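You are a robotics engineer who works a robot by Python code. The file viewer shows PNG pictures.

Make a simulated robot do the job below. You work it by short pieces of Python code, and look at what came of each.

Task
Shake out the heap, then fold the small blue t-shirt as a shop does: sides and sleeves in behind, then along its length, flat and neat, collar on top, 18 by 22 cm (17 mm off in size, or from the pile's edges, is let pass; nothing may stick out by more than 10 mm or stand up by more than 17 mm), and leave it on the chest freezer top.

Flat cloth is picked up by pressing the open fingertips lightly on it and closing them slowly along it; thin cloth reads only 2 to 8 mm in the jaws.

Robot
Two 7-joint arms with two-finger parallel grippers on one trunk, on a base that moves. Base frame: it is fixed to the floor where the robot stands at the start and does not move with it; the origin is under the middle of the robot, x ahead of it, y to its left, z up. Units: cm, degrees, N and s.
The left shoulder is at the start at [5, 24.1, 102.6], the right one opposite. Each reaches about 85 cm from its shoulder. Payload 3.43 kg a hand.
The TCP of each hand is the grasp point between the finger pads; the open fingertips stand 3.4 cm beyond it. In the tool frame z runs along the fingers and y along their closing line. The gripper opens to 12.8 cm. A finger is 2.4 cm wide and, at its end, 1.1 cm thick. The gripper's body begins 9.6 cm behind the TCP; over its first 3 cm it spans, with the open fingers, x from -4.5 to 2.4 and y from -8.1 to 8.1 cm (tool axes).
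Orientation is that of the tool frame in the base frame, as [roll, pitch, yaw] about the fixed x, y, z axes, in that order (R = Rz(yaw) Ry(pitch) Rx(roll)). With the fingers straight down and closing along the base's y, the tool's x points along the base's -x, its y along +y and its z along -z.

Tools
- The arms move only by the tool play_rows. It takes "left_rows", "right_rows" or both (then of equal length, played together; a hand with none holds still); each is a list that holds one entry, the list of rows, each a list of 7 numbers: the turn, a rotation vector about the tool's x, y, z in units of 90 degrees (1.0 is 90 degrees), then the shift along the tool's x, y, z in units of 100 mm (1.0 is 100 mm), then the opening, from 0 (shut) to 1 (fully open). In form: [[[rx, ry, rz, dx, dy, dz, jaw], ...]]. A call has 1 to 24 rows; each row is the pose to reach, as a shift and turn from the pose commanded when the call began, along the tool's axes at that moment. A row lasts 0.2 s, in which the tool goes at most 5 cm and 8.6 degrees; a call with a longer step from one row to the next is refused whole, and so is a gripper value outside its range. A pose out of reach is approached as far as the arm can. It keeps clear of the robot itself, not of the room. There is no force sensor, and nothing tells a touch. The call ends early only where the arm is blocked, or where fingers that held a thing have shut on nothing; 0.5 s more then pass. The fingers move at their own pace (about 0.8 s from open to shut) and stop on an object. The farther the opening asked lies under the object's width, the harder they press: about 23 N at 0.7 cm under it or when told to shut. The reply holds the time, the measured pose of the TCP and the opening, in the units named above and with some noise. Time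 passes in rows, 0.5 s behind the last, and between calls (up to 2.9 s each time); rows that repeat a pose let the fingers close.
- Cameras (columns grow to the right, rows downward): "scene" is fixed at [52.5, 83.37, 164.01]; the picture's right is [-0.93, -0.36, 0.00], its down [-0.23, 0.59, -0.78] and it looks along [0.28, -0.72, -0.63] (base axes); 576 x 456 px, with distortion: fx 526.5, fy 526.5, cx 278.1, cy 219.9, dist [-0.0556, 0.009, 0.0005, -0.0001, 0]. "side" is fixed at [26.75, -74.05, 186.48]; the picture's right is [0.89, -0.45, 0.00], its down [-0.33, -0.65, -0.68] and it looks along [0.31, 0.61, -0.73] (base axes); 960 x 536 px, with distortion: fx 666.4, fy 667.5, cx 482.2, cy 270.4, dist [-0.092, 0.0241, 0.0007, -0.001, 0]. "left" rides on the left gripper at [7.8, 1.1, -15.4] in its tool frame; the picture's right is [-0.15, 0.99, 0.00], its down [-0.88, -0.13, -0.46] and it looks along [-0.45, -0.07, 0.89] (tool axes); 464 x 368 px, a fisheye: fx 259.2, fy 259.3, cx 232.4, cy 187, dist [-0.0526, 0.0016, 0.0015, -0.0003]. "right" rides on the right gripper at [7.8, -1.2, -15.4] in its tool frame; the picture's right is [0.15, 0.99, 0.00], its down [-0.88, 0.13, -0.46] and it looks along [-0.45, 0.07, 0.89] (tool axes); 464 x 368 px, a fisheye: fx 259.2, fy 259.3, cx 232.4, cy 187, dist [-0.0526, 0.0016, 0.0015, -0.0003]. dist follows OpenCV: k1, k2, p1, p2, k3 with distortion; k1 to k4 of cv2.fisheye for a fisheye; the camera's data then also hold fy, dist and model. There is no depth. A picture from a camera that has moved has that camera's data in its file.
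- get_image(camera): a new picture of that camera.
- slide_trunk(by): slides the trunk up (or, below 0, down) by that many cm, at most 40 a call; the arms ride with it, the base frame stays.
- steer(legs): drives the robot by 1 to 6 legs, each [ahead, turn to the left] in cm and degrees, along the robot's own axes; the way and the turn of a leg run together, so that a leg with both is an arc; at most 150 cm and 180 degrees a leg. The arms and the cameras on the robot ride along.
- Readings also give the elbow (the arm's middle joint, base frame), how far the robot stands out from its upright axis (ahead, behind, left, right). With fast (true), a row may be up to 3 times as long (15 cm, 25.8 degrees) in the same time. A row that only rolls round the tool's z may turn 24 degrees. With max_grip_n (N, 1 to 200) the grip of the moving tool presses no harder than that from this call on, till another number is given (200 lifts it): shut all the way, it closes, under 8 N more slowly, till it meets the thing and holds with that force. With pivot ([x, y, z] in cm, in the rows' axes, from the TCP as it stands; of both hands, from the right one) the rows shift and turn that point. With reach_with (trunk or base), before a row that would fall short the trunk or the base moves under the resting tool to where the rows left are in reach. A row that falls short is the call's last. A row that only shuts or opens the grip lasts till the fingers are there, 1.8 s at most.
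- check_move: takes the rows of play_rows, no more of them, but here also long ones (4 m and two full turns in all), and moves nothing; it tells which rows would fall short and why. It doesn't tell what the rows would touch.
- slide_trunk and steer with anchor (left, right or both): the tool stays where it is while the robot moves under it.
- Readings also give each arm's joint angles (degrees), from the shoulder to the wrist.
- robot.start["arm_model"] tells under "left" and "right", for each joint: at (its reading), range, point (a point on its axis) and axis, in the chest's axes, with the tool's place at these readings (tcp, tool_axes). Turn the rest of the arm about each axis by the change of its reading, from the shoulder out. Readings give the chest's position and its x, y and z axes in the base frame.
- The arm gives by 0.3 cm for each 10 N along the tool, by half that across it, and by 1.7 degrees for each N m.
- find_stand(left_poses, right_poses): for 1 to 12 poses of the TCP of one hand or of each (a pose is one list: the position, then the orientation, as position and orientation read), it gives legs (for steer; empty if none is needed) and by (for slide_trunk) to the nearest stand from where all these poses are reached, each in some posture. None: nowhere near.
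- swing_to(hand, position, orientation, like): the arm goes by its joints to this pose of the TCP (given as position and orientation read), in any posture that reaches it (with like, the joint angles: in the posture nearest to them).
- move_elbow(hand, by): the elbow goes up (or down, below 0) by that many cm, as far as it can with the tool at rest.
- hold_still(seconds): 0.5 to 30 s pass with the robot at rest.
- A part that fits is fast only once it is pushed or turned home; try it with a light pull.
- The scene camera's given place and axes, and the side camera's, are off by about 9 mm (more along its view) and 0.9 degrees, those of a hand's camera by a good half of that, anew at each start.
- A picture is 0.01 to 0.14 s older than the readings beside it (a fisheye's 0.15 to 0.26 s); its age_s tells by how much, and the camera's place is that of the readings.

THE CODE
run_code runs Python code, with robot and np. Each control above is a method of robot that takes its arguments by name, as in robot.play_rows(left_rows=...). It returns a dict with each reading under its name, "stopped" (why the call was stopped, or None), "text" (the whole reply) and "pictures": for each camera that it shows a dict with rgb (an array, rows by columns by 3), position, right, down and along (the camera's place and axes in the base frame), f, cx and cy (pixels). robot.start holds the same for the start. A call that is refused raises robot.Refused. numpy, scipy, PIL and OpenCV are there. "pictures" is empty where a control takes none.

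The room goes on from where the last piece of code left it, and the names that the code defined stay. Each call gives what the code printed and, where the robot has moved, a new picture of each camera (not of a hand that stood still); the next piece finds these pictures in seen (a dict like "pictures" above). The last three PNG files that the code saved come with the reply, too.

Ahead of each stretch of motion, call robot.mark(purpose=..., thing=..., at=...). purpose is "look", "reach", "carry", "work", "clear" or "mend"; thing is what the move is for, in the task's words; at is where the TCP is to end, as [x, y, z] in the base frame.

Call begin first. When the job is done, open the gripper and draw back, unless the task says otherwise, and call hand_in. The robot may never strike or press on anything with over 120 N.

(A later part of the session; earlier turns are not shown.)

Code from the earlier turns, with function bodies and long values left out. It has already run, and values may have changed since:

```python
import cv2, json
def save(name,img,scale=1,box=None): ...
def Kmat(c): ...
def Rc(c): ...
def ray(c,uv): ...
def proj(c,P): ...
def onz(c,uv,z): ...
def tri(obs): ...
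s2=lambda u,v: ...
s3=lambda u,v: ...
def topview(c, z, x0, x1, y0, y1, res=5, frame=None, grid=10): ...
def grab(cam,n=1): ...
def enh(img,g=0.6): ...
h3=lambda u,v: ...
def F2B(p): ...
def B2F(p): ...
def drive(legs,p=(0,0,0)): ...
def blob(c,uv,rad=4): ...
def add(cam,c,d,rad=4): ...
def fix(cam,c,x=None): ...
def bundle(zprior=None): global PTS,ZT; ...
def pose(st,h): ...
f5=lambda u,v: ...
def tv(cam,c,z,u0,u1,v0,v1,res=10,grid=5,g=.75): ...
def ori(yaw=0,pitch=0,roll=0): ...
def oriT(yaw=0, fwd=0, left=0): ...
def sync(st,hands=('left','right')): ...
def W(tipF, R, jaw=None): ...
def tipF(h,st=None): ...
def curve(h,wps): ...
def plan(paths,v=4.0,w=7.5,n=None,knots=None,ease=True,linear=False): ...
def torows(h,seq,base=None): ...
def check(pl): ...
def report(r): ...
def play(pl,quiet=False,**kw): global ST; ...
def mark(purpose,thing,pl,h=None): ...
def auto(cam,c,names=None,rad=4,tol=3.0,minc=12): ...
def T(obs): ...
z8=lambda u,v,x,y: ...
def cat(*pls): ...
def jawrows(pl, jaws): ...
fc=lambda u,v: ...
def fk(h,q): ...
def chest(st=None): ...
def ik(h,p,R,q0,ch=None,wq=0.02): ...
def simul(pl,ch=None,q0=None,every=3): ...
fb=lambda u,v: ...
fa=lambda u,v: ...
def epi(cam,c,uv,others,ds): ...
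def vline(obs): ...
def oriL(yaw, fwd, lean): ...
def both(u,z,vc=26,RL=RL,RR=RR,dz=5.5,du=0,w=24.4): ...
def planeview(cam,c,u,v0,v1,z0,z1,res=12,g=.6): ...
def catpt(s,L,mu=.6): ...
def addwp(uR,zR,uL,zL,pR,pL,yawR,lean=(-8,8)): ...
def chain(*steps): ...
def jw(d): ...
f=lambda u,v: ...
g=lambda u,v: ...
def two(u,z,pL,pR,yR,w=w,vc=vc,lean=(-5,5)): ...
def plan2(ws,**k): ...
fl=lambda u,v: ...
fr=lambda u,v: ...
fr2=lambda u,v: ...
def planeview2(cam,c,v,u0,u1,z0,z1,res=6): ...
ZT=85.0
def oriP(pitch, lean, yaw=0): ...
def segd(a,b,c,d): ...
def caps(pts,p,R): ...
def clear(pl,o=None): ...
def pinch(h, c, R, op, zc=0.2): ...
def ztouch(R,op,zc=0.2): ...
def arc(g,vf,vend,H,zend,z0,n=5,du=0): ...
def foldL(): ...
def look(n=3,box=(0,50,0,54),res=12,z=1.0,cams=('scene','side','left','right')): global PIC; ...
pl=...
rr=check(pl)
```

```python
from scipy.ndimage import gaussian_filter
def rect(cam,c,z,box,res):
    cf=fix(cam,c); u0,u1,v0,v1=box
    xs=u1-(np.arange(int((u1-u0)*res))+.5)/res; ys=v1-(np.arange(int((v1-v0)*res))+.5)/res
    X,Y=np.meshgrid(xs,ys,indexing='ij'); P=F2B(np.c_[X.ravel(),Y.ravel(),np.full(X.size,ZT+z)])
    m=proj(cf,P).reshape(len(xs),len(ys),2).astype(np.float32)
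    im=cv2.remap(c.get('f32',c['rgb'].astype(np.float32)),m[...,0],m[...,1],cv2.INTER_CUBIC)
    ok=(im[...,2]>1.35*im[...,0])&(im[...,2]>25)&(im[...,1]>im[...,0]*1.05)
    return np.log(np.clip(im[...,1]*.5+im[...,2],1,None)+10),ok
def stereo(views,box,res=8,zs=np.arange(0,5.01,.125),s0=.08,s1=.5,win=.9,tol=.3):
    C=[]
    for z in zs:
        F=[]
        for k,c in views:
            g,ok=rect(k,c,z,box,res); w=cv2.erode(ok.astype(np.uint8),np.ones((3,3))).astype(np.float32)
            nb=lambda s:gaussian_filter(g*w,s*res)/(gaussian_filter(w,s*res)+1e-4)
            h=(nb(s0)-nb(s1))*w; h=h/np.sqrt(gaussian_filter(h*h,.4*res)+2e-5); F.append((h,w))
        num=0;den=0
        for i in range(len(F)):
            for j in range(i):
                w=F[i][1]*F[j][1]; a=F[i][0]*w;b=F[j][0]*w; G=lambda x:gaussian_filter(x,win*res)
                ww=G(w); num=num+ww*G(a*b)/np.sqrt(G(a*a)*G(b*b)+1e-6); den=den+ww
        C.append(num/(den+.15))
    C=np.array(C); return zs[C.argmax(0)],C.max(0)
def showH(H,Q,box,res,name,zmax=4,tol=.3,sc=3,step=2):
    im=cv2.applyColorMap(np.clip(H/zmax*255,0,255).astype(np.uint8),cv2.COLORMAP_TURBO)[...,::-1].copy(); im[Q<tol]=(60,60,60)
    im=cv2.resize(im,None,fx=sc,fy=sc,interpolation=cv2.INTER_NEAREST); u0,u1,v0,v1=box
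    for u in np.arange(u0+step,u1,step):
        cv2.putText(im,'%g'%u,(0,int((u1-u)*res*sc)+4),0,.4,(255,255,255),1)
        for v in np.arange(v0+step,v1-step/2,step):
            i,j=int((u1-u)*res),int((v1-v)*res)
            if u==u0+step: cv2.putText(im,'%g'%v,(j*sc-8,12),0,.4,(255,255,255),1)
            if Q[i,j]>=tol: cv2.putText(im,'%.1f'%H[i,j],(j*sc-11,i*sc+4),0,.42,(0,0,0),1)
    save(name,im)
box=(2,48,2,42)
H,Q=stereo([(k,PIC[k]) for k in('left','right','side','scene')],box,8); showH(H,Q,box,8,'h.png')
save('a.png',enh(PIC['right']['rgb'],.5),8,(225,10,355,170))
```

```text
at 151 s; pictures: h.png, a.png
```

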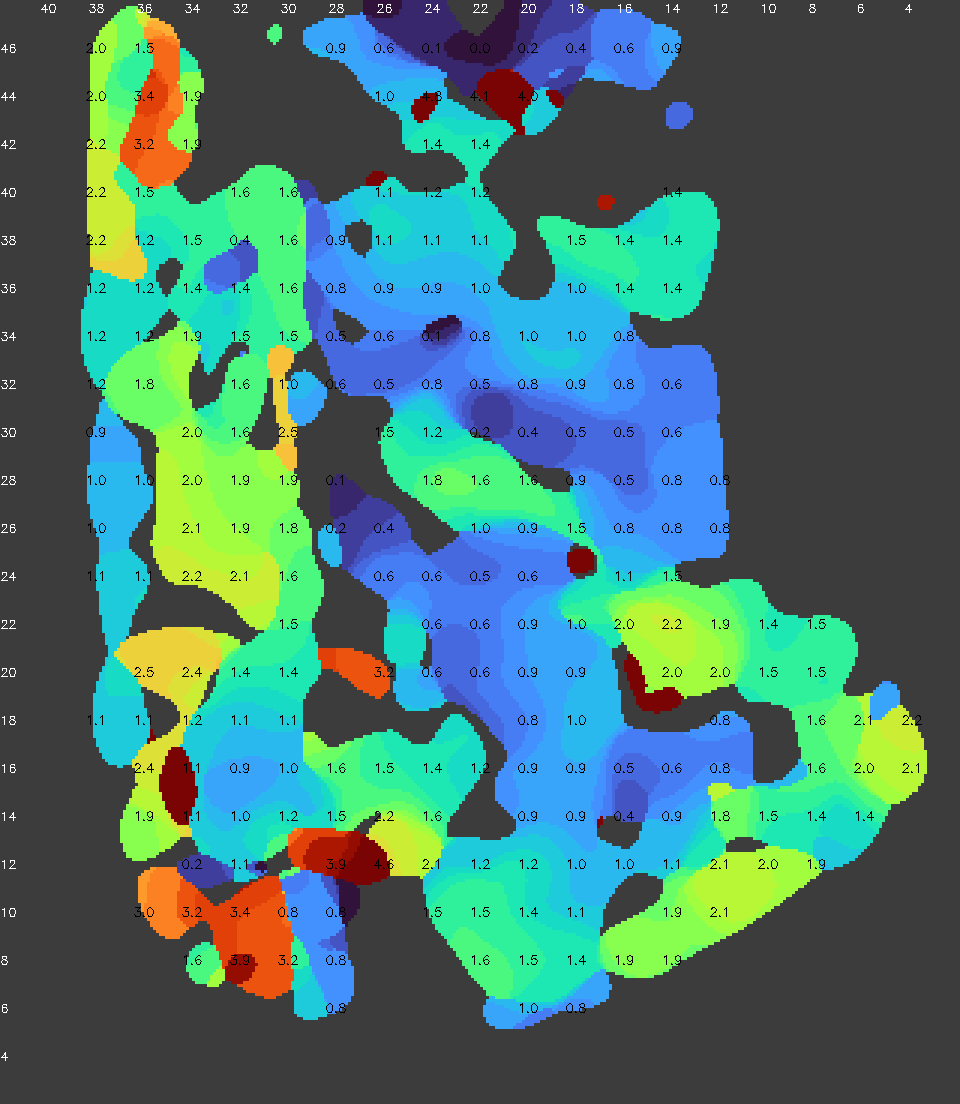

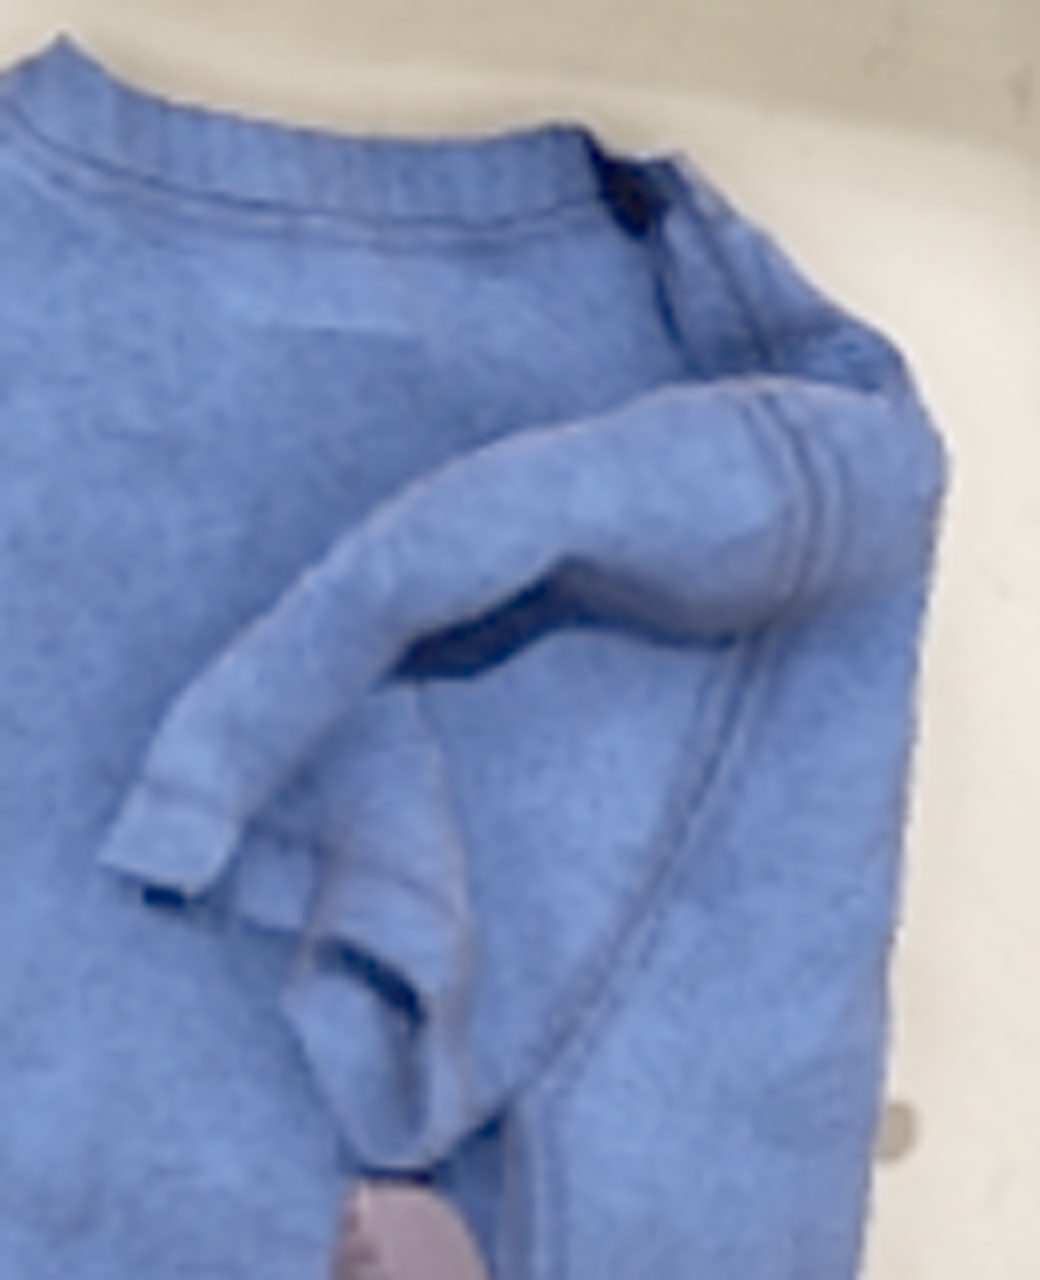

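```python
f=lambda u,v:((u+.5)/8-.5+225,(v+.5)/8-.5+10)
save('a.png',enh(PIC['left']['rgb'],.5),8,(70,0,200,80))
print('corner',*T([('right',PIC['right'],f(103,858)),('left',PIC['left'],(104,33))]))
Rg=oriP(0,0,-25); c=(16.4,24.0)
pg=chain(lambda:plan({'right':[W([*c,5],Rg,3.6),W([*c,1.0],Rg,3.6)]},v=2.6,w=6),lambda:jw({'right':[3.6,2.8,2,1.2,0,0]}))
o=clear(pg); rr=check(pg)
if 'every row' in rr['text']:
    mark('mend','left sleeve of the small blue t-shirt',pg,'right'); r=play(pg)
    Rb=grab('right',2); save('b.png',enh(Rb['rgb'],.45),4,(100,10,400,270))
```

```text
corner [17.72 22.53  0.7 ] [0.19, 0.19]
arms gap (np.float64(10.8), 1, 'bar', 'bar') post gap (np.float64(12.2), 0, 'upper') max ik err {'left': np.float64(0.0), 'right': np.float64(0.0)} end q {'left': [106.0, 24.0, -106.0, 61.0, 109.0, -78.0, 34.0], 'right': [101.0, 8.0, -119.0, 87.0, -76.0, 64.0, -82.0]}
13 rows: every row is in reach
left tip [33.02 41.94 17.04] cmd [33. 42. 17.] jaw 4.97 q [106.2, 24.5, -105.8, 61.1, 109.3, -78.4, 34.0] elbow [  3.11  60.7  128.2 ]
right tip [16.4  24.06  0.98] cmd [16.4 24.   1. ] jaw 0.32 q [101.4, 8.2, -119.1, 86.7, -75.8, 63.9, -81.8] elbow [  6.6  -1.3 125.7]
t 164.2 stopped None chest [-29.31  24.98 120.57]
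at 164 s; pictures: scene, right, side, a.png, b.png
```

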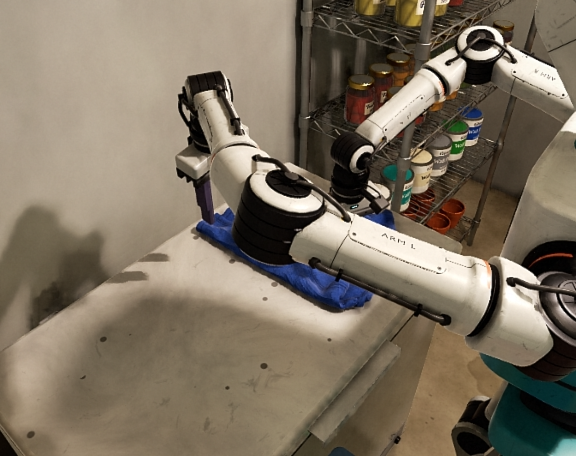

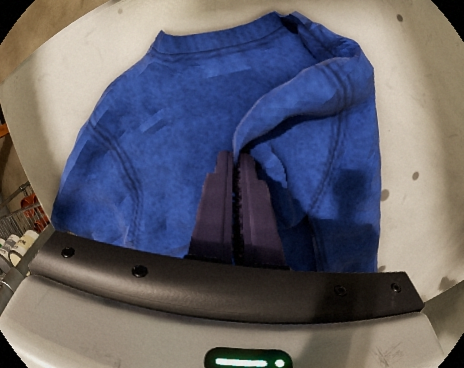

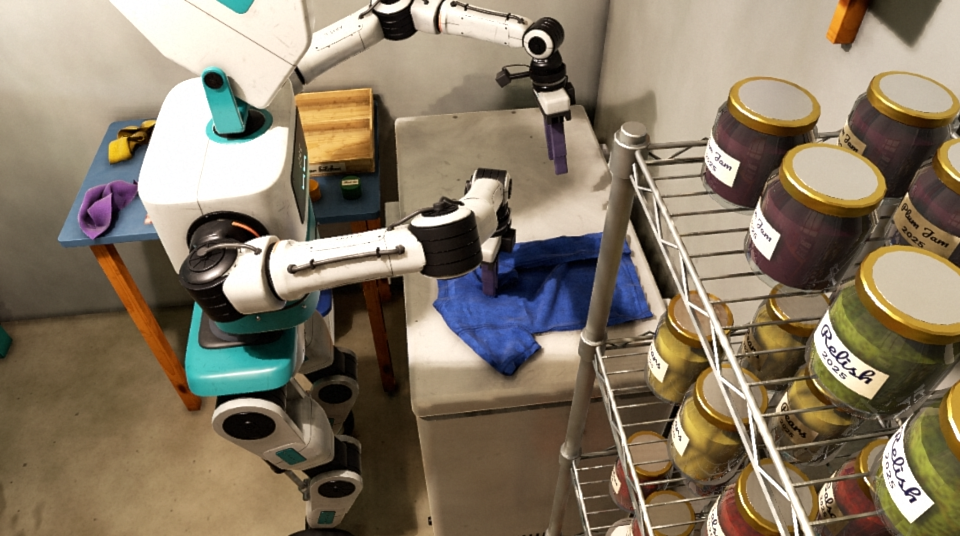

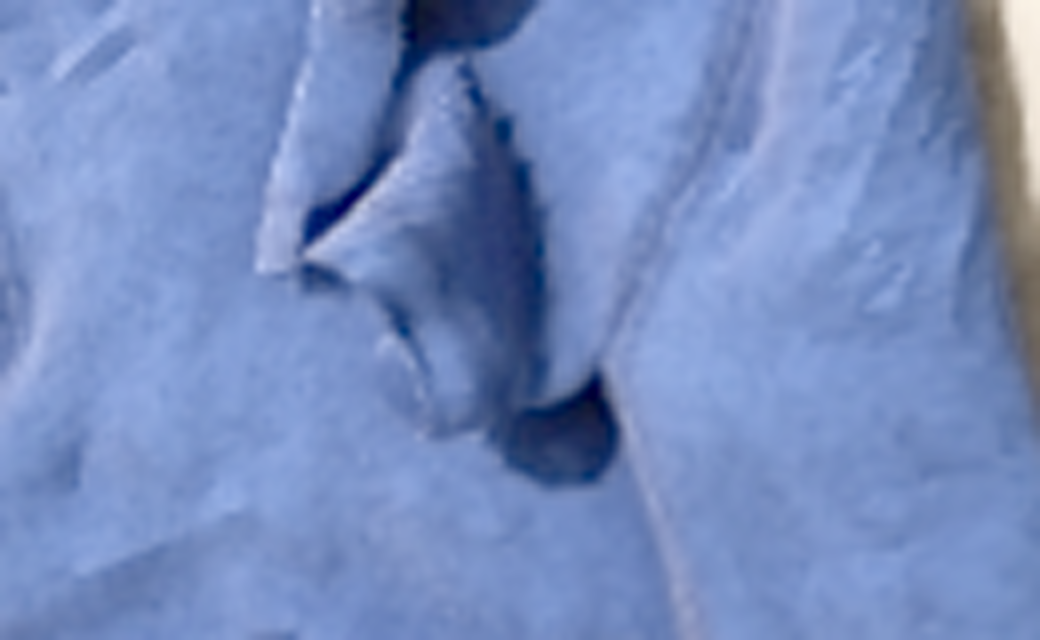

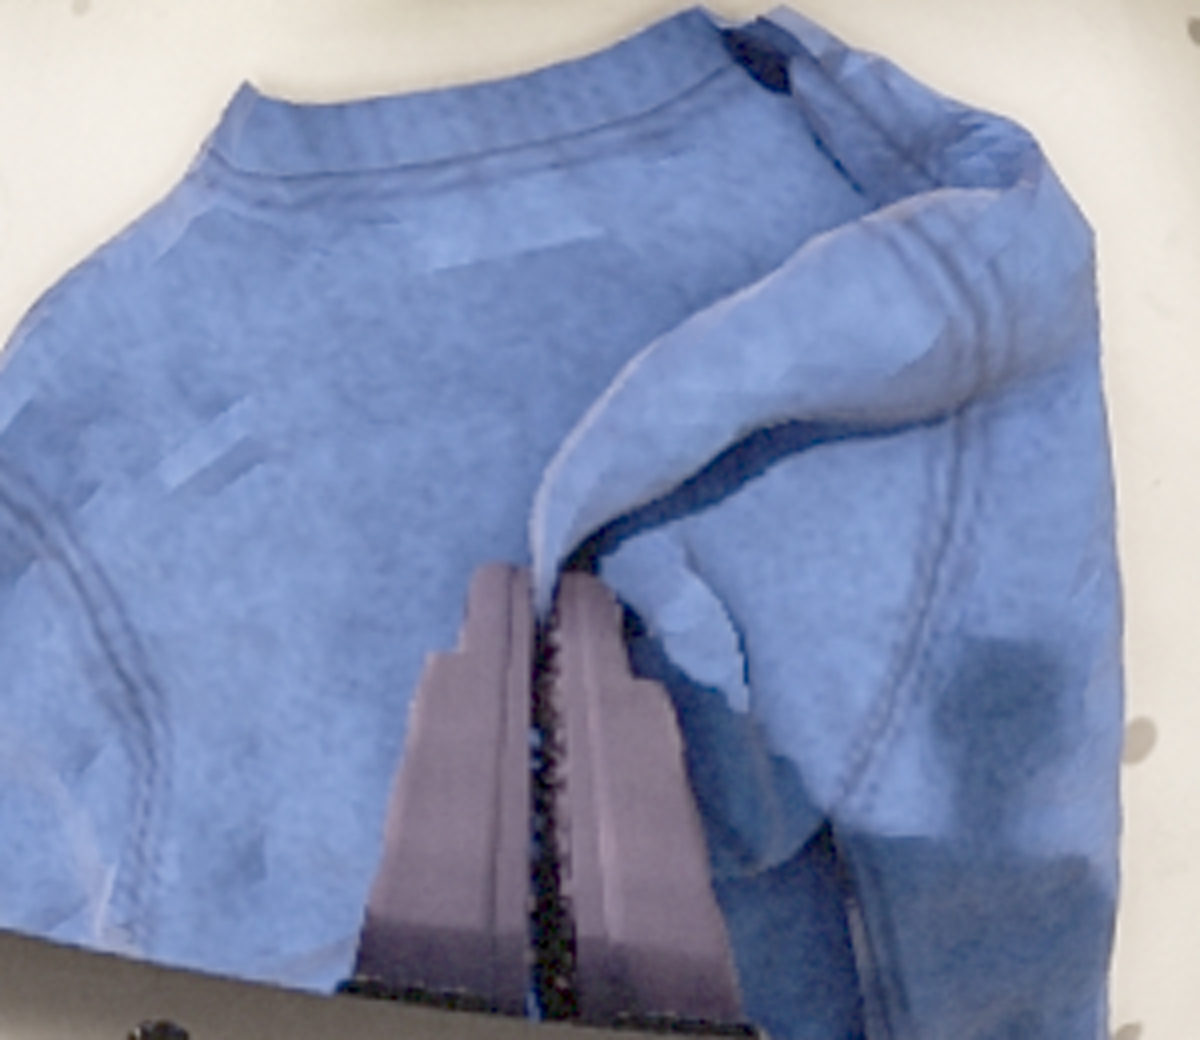

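```python
pl=plan({'right':[W([15.2,23.0,2.2],oriP(0,10,-38),0),W([13.0,22.2,1.9],oriP(-3,28,-62))]},v=1.3,w=7)
o=clear(pl); rr=check(pl)
if 'every row' in rr['text']:
    mark('mend','left sleeve of the small blue t-shirt',pl,'right'); r=play(pl); look(3,box=(0,32,8,44),res=18)
```

```text
arms gap (np.float64(13.6), 0, 'fing', 'bar') post gap (np.float64(11.3), 6, 'upper') max ik err {'left': np.float64(0.0), 'right': np.float64(0.0)} end q {'left': [106.0, 25.0, -106.0, 61.0, 109.0, -78.0, 34.0], 'right': [100.0, 28.0, -121.0, 125.0, -130.0, 55.0, -5.0]}
8 rows: every row is in reach
left tip [33.02 41.93 17.04] cmd [33. 42. 17.] jaw 4.97 q [106.3, 24.5, -105.8, 61.0, 109.3, -78.5, 34.0] elbow [  3.11  60.7  128.1 ]
right tip [12.96 22.19  1.92] cmd [13.  22.2  1.9] jaw 0.32 q [104.2, 25.8, -125.4, 125.6, -129.6, 50.7, -1.0] elbow [  4.25 -10.7  126.4 ]
t 166.2 stopped None chest [-29.31  24.97 120.49]
at 166 s; pictures: scene, right, side, top.png
```

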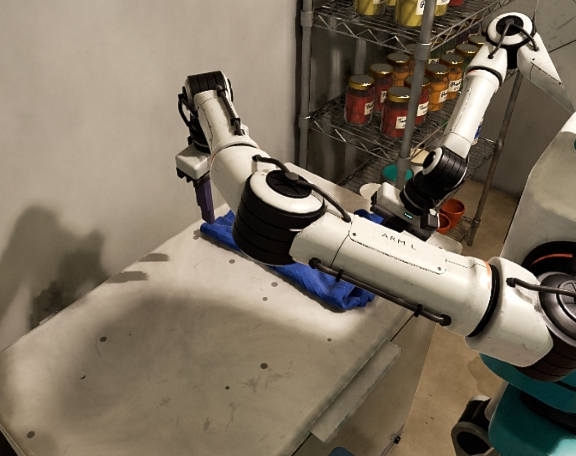

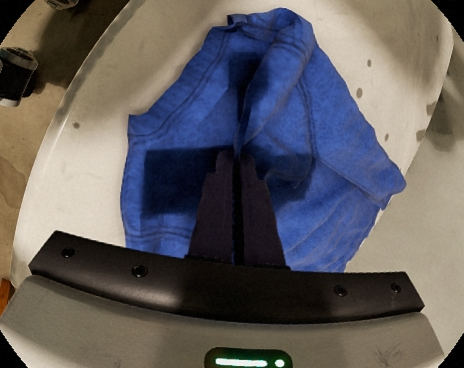

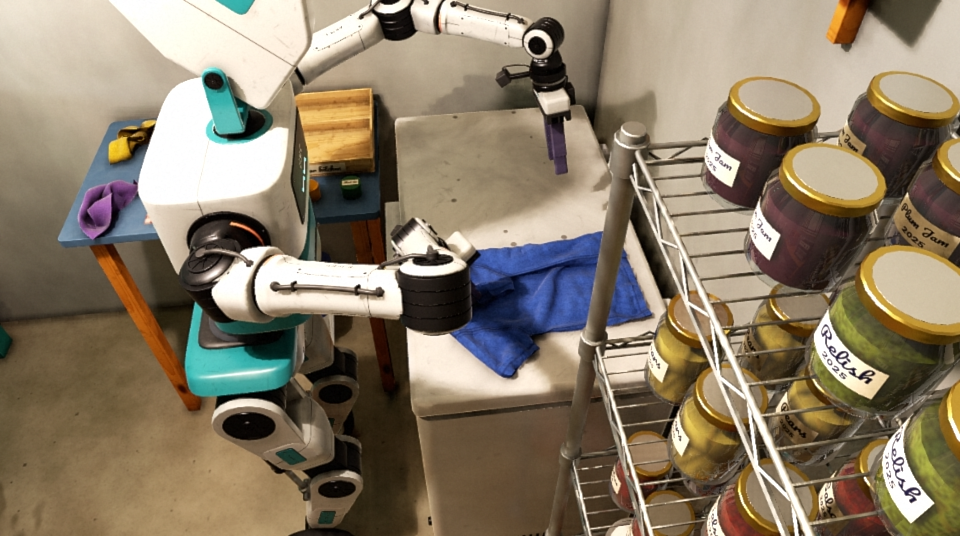

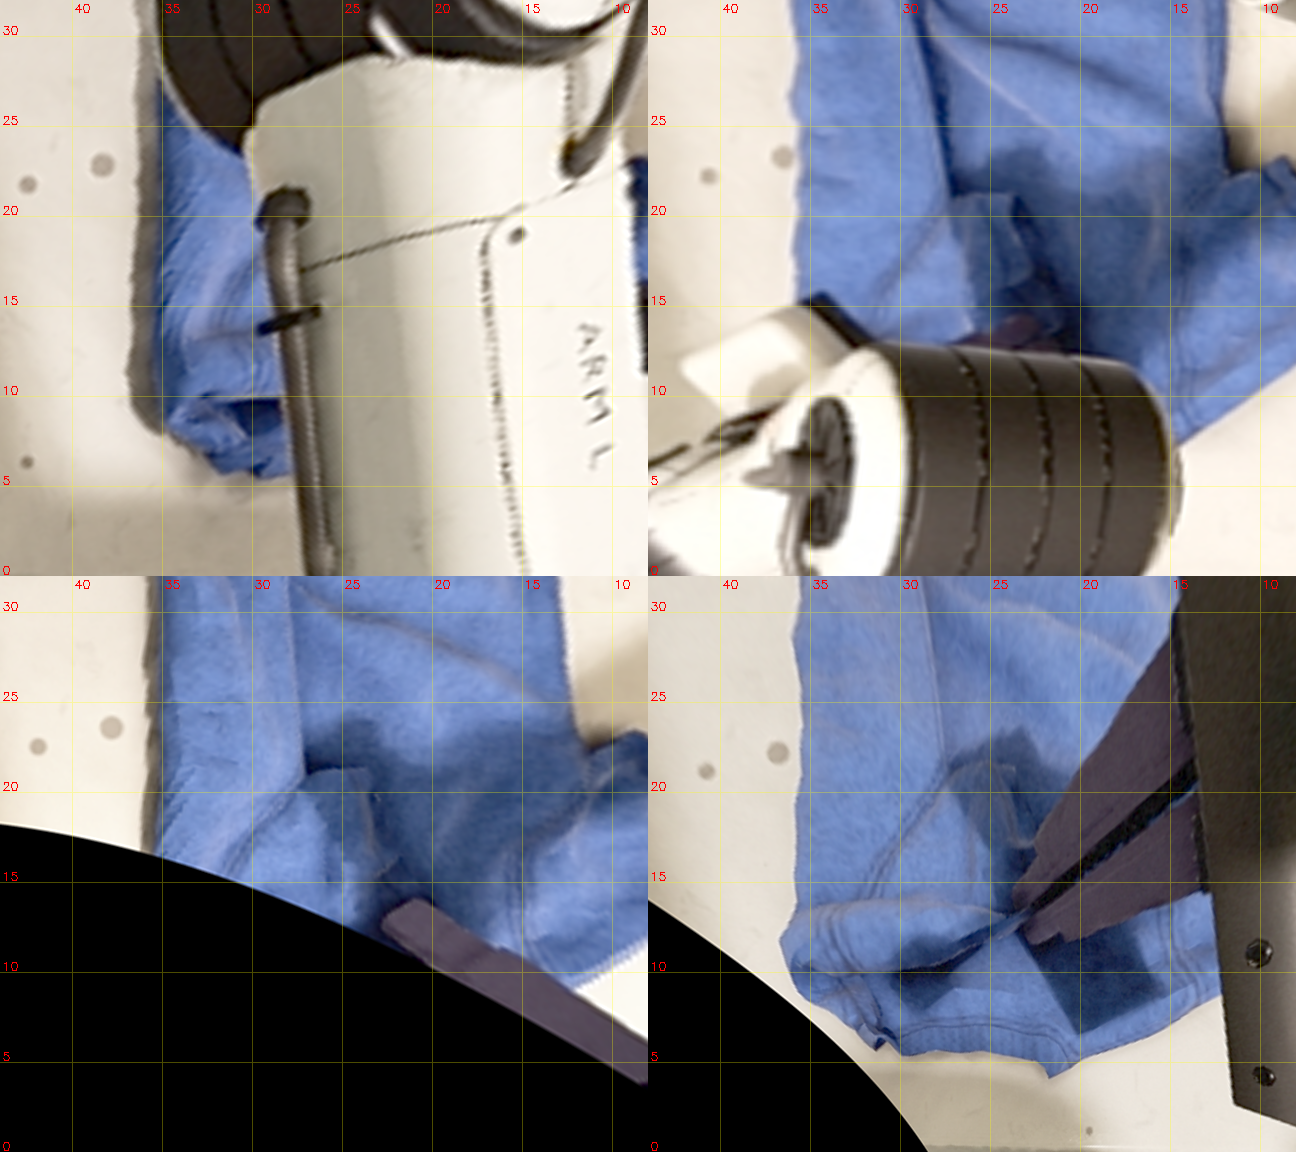

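```python
pl=chain(lambda:plan({'right':[W([13.0,22.4,1.6],oriP(-3,32,-62))]},v=1),
         lambda:jw({'right':[2.0,2.0]}),
         lambda:plan({'right':[W([11,21.3,5.5],oriP(-3,28,-58),2.6),W([19,12,15],oriP(0,12,-15),5)],
                      'left':[W([32,41,17],oriP(7,-8,0),5),W([21,37,17],oriP(0,-14,8),5)]},v=3.4,w=7))
o=clear(pl); rr=check(pl)
if 'every row' in rr['text']:
    mark('clear','left sleeve of the small blue t-shirt',pl,'right'); r=play(pl); look(4)
    box=(2,34,2,42)
    H,Q=stereo([(k,PIC[k]) for k in('left','right','side','scene')],box,8); showH(H,Q,box,8,'h.png',sc=4)
    save('a.png',np.hstack([tv(k,PIC[k],ZT+1.5,2,28,16,40,30,grid=2,g=.5) for k in('left','right')]))
```

```text
arms gap (np.float64(13.9), 10, 'bar', 'bar') post gap (np.float64(10.8), 11, 'fore') max ik err {'left': np.float64(0.0), 'right': np.float64(0.1)} end q {'left': [110.0, 35.0, -105.0, 91.0, 114.0, -75.0, 59.0], 'right': [115.0, 40.0, -112.0, 100.0, -68.0, 70.0, -110.0]}
12 rows: every row is in reach
left tip [20.99 36.97 17.03] cmd [21. 37. 17.] jaw 4.97 q [110.2, 35.3, -104.8, 90.8, 113.4, -75.0, 59.0] elbow [  0.04  65.87 129.2 ]
right tip [18.96 11.98 14.98] cmd [19. 12. 15.] jaw 4.93 q [118.4, 38.4, -117.3, 100.0, -65.1, 67.1, -111.2] elbow [ -0.92 -16.52 131.8 ]
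t 169.8 stopped None chest [-29.31  24.98 120.54]
at 170 s; pictures: scene, right, left, side, top.png, h.png, a.png
```

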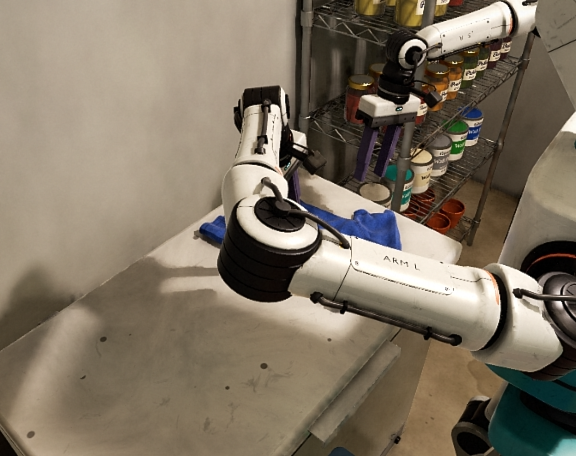

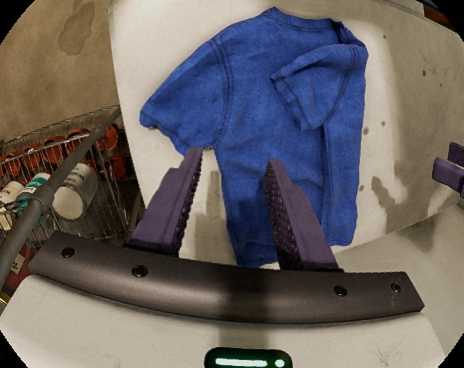

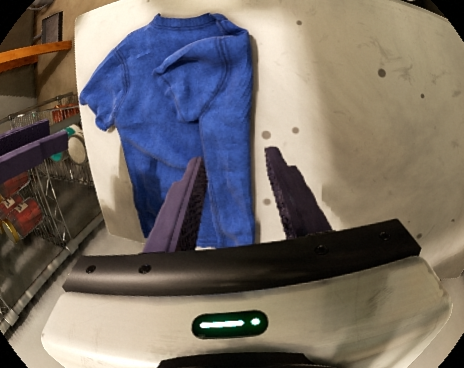

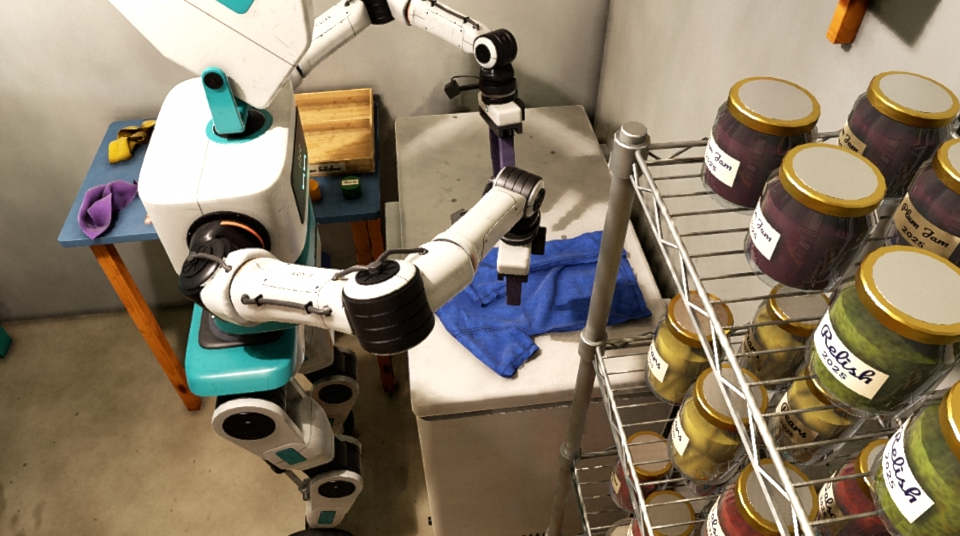

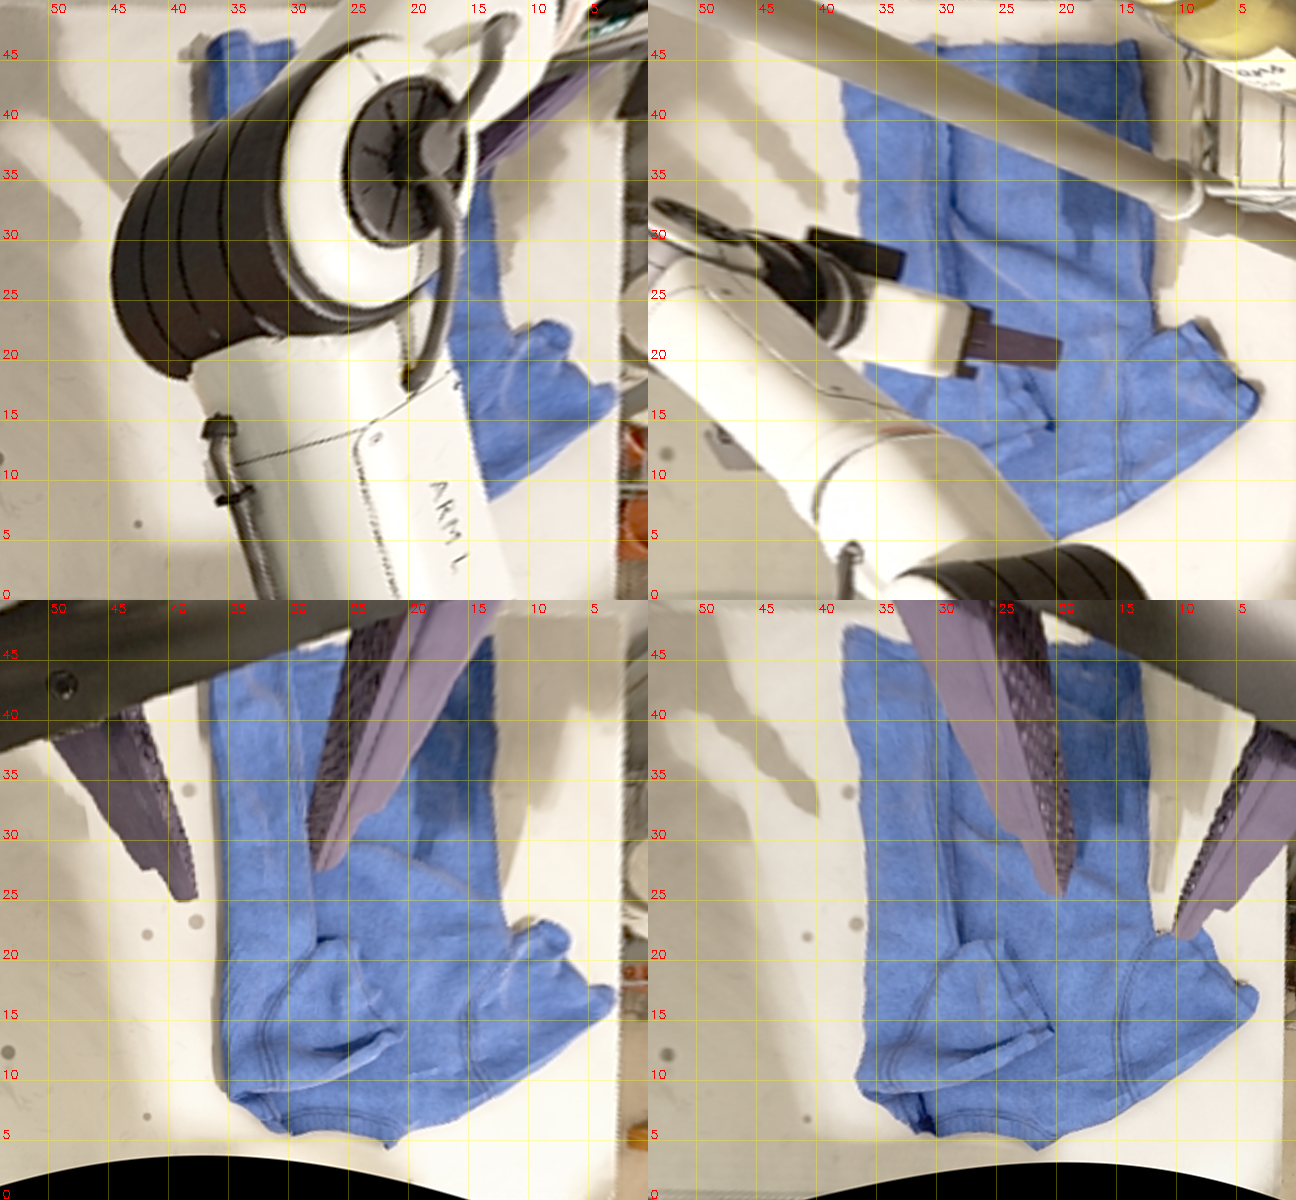

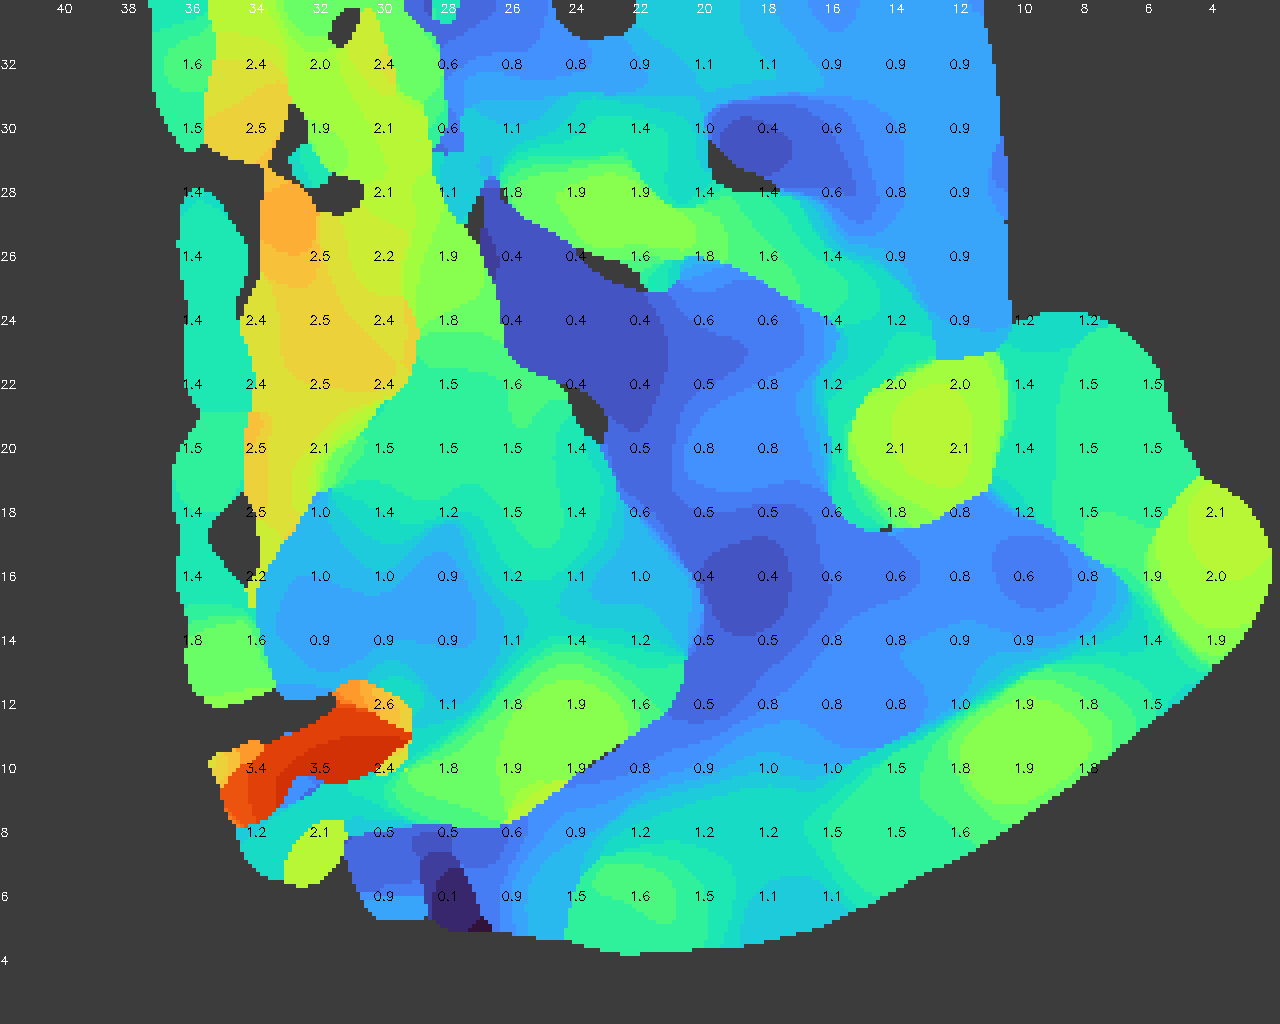

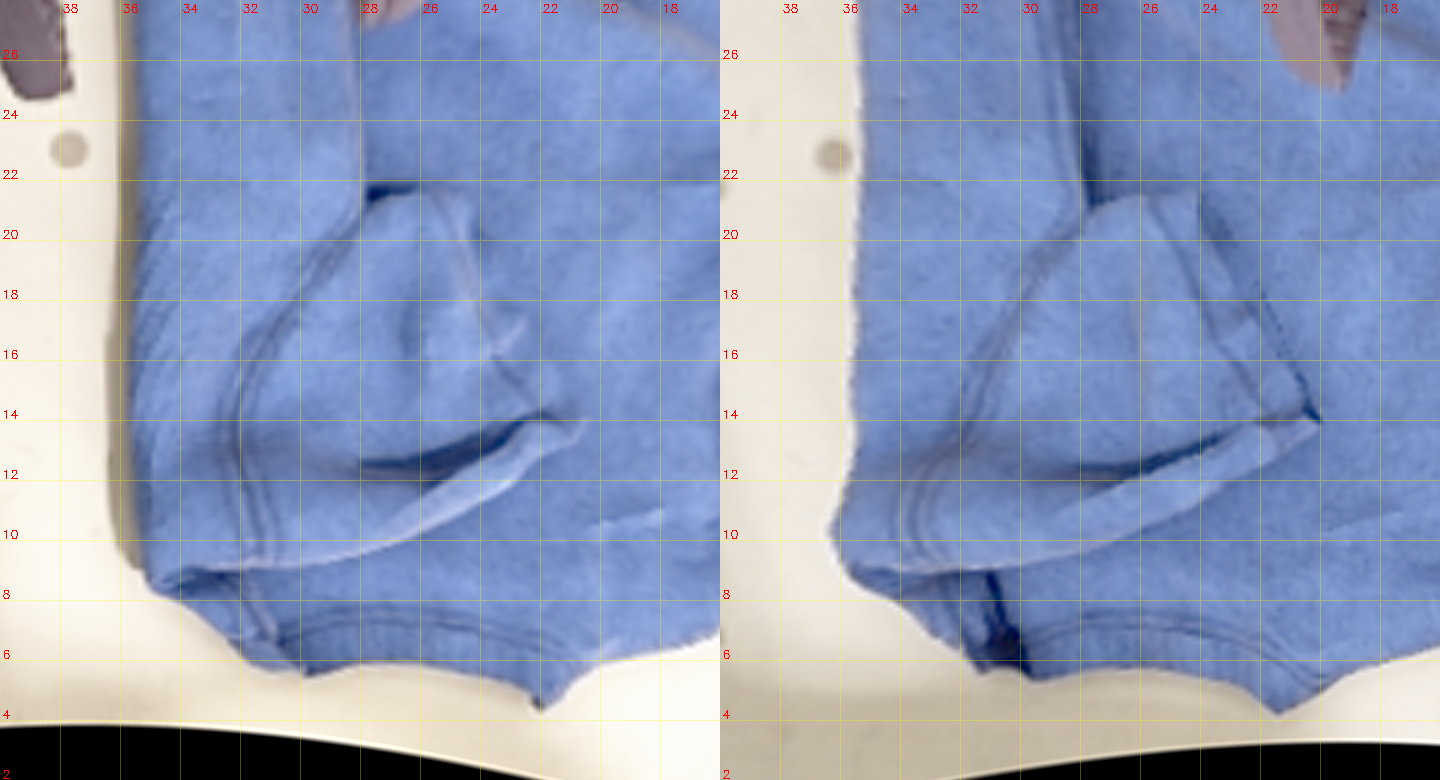

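```python
save('a.png',np.hstack([tv(k,PIC[k],ZT+2,4,26,0,20,25,grid=2,g=.5) for k in('left','right','side')]))
save('b.png',np.hstack([tv(k,PIC[k],ZT+1,36,50,8,22,26,grid=2,g=.5) for k in('left','right','side','scene')]))
RgR=ori(2,29,0); cR=(44.6,13.2); RgL=ori(-53,31,0); cL=(15.0,5.6)
s1=lambda:plan({'right':[W([42.5,13.2,5],RgR,3.5),W([*cR,ztouch(RgR,3.5,.15)],RgR,3.5)],'left':[W([19,29,15],oriP(8,-16,-12),4.5),W([18,25,14],oriP(12,-14,-22),4.2)]},v=3.6,w=6)
s2=lambda:{'right':pinch('right',cR,RgR,3.5,.15)}
s3=lambda:plan({'right':[W([*cR,1.6],oriP(30,14,2)),W([*cR,1.7],oriP(31,22,2)),W([*cR,1.7],oriP(31,22,2))],'left':[W([16,15,10],oriP(25,-5,-42),3.8),W([14.2,6.8,4.4],RgL,3.6),W([*cL,ztouch(RgL,3.6,.15)],RgL,3.6)]},v=3,w=6)
full=chain(s1,s2,s3); o=clear(full); rr=check(full)
```

```text
arms gap (np.float64(7.0), 25, 'bar', 'cam') post gap (np.float64(6.4), 25, 'fore') max ik err {'left': np.float64(0.0), 'right': np.float64(0.0)} end q {'left': [93.0, -7.0, -114.0, 88.0, 66.0, -44.0, 56.0], 'right': [86.0, 22.0, -110.0, 53.0, -76.0, 33.0, -148.0]}
26 rows: every row is in reach
at 170 s; pictures: scene, side, a.png, b.png
```

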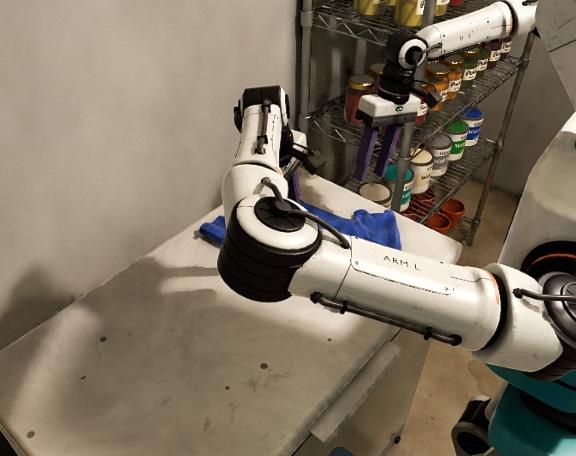

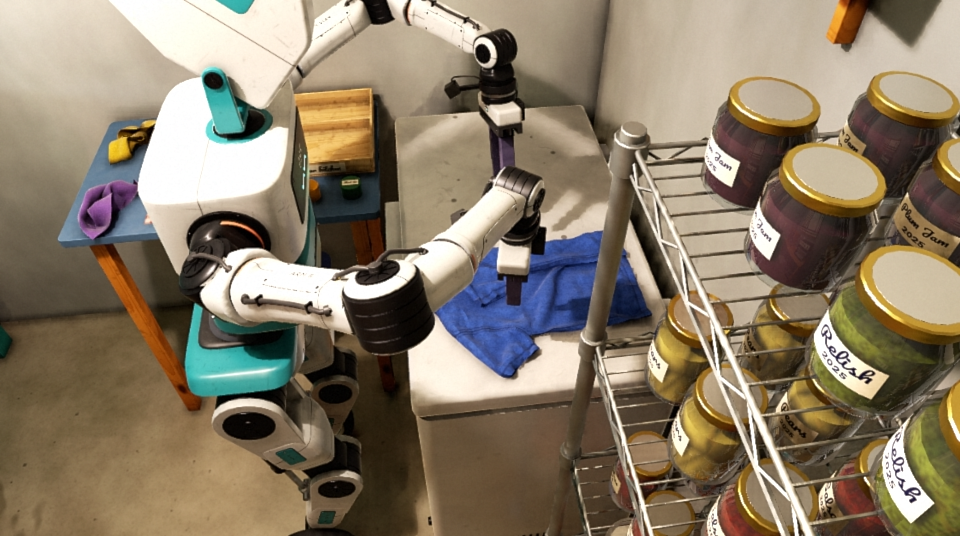

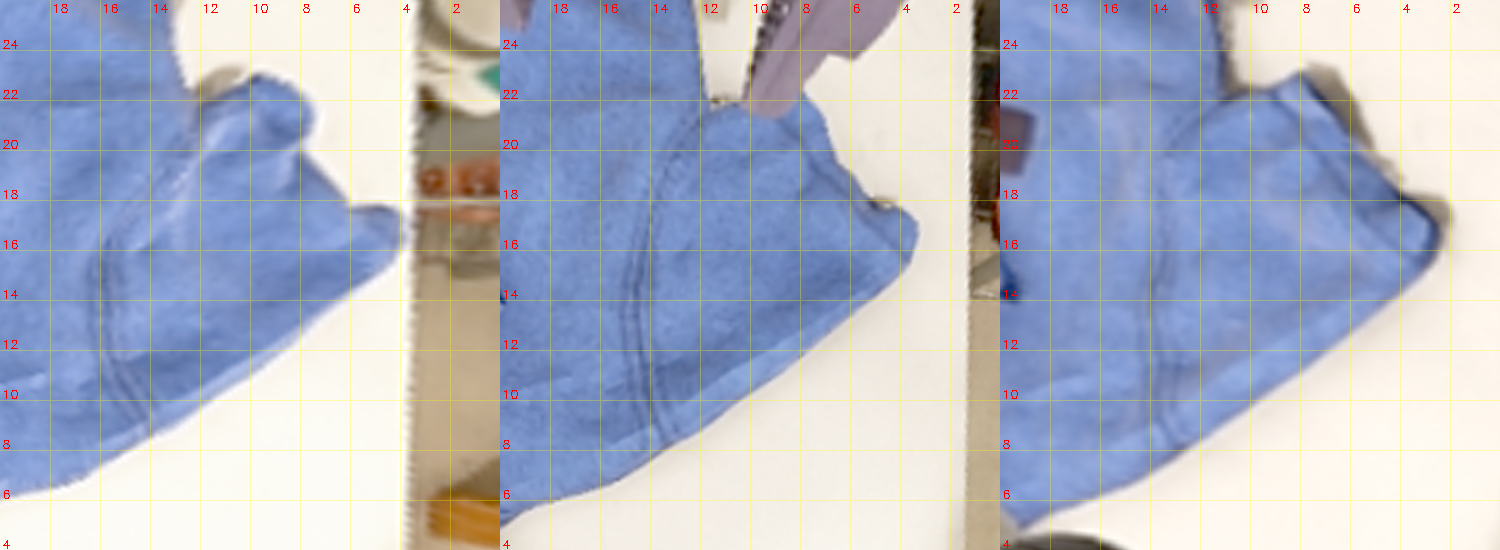

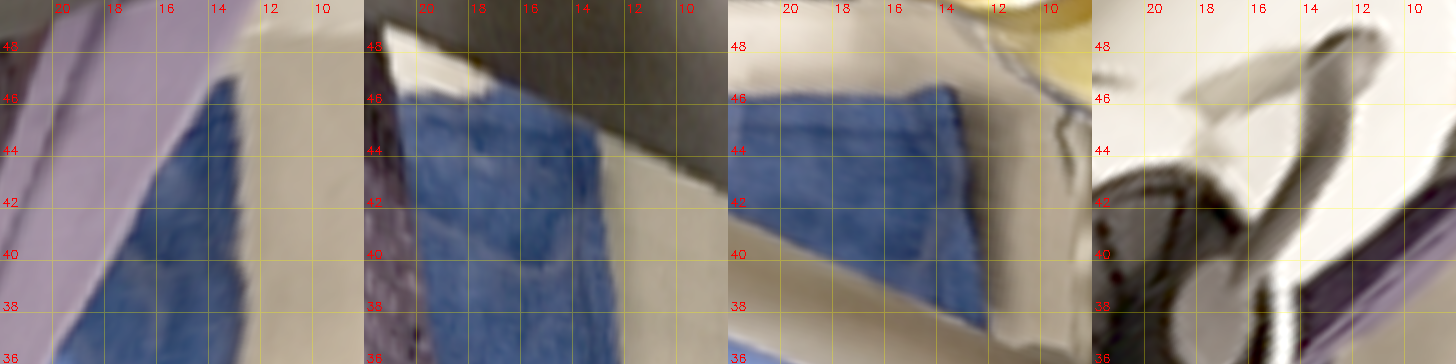

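```python
cR=(44.7,13.1); cL=(14.9,5.1)
s1=lambda:plan({'right':[W([42.5,13.1,5.5],RgR,3.6),W([*cR,ztouch(RgR,3.6,.15)],RgR,3.6)],'left':[W([19,31,15],oriP(8,-16,-12),4.5),W([18,27,14],oriP(12,-14,-22),4.2)]},v=3.6,w=6)
s2=lambda:{'right':pinch('right',cR,RgR,3.6,.15)}
pl=chain(s1,s2); o=clear(pl); rr=check(pl)
if 'every row' in rr['text']:
    mark('reach','hem of the small blue t-shirt',pl,'right'); r=play(pl)
    if r['right_gripper_width']>.12:
        pl=plan({'right':[W([*cR,1.5],oriP(30,12,2),0),W([*cR,1.6],oriP(31,17,2))],'left':[W([15.5,14,9.5],oriP(25,-5,-42),3.8),W([13.8,6.6,4.6],RgL,3.6)]},v=3,w=6)
        o=clear(pl); rr=check(pl)
        if 'every row' in rr['text']:
            mark('reach','right sleeve of the small blue t-shirt',pl,'left'); r=play(pl)
            Lb=grab('left',3); save('a.png',tv('left',Lb,ZT+1.9,4,26,-2,20,30,grid=2,g=.5))
```

```text
arms gap (np.float64(11.1), 9, 'bar', 'fore') post gap (np.float64(10.9), 4, 'fore') max ik err {'left': np.float64(0.0), 'right': np.float64(0.0)} end q {'left': [106.0, 27.0, -103.0, 99.0, 104.0, -64.0, 48.0], 'right': [90.0, 8.0, -122.0, 45.0, -87.0, 45.0, -137.0]}
16 rows: every row is in reach
left tip [18.01 27.01 14.  ] cmd [18. 27. 14.] jaw 4.27 q [106.4, 27.3, -103.2, 99.4, 104.2, -64.1, 48.0] elbow [  2.56  61.99 128.1 ]
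right tip [44.65 13.11  0.81] cmd [44.7  13.1   0.71] jaw 0.31 q [90.2, 8.1, -121.2, 44.9, -87.2, 45.3, -137.6] elbow [  7.01  -1.27 119.6 ]
t 178.7 stopped None chest [-29.34  24.98 120.55]
arms gap (np.float64(8.3), 4, 'fing', 'cam') post gap (np.float64(7.5), 8, 'fore') max ik err {'left': np.float64(0.0), 'right': np.float64(0.0)} end q {'left': [98.0, -4.0, -111.0, 95.0, 68.0, -47.0, 58.0], 'right': [88.0, 20.0, -113.0, 52.0, -80.0, 35.0, -143.0]}
9 rows: every row is in reach
left tip [13.78  6.6   4.54] cmd [13.8  6.6  4.6] jaw 3.65 q [98.2, -4.3, -111.9, 94.7, 68.6, -46.8, 58.1] elbow [  6.   45.4 124.2]
right tip [44.72 13.09  1.59] cmd [44.7 13.1  1.6] jaw 0.29 q [87.7, 19.7, -113.1, 52.4, -80.7, 35.3, -143.0] elbow [  5.95  -7.35 118.6 ]
t 181.1 stopped None chest [-29.32  24.99 120.55]
at 181 s; pictures: scene, right, left, side, a.png
```

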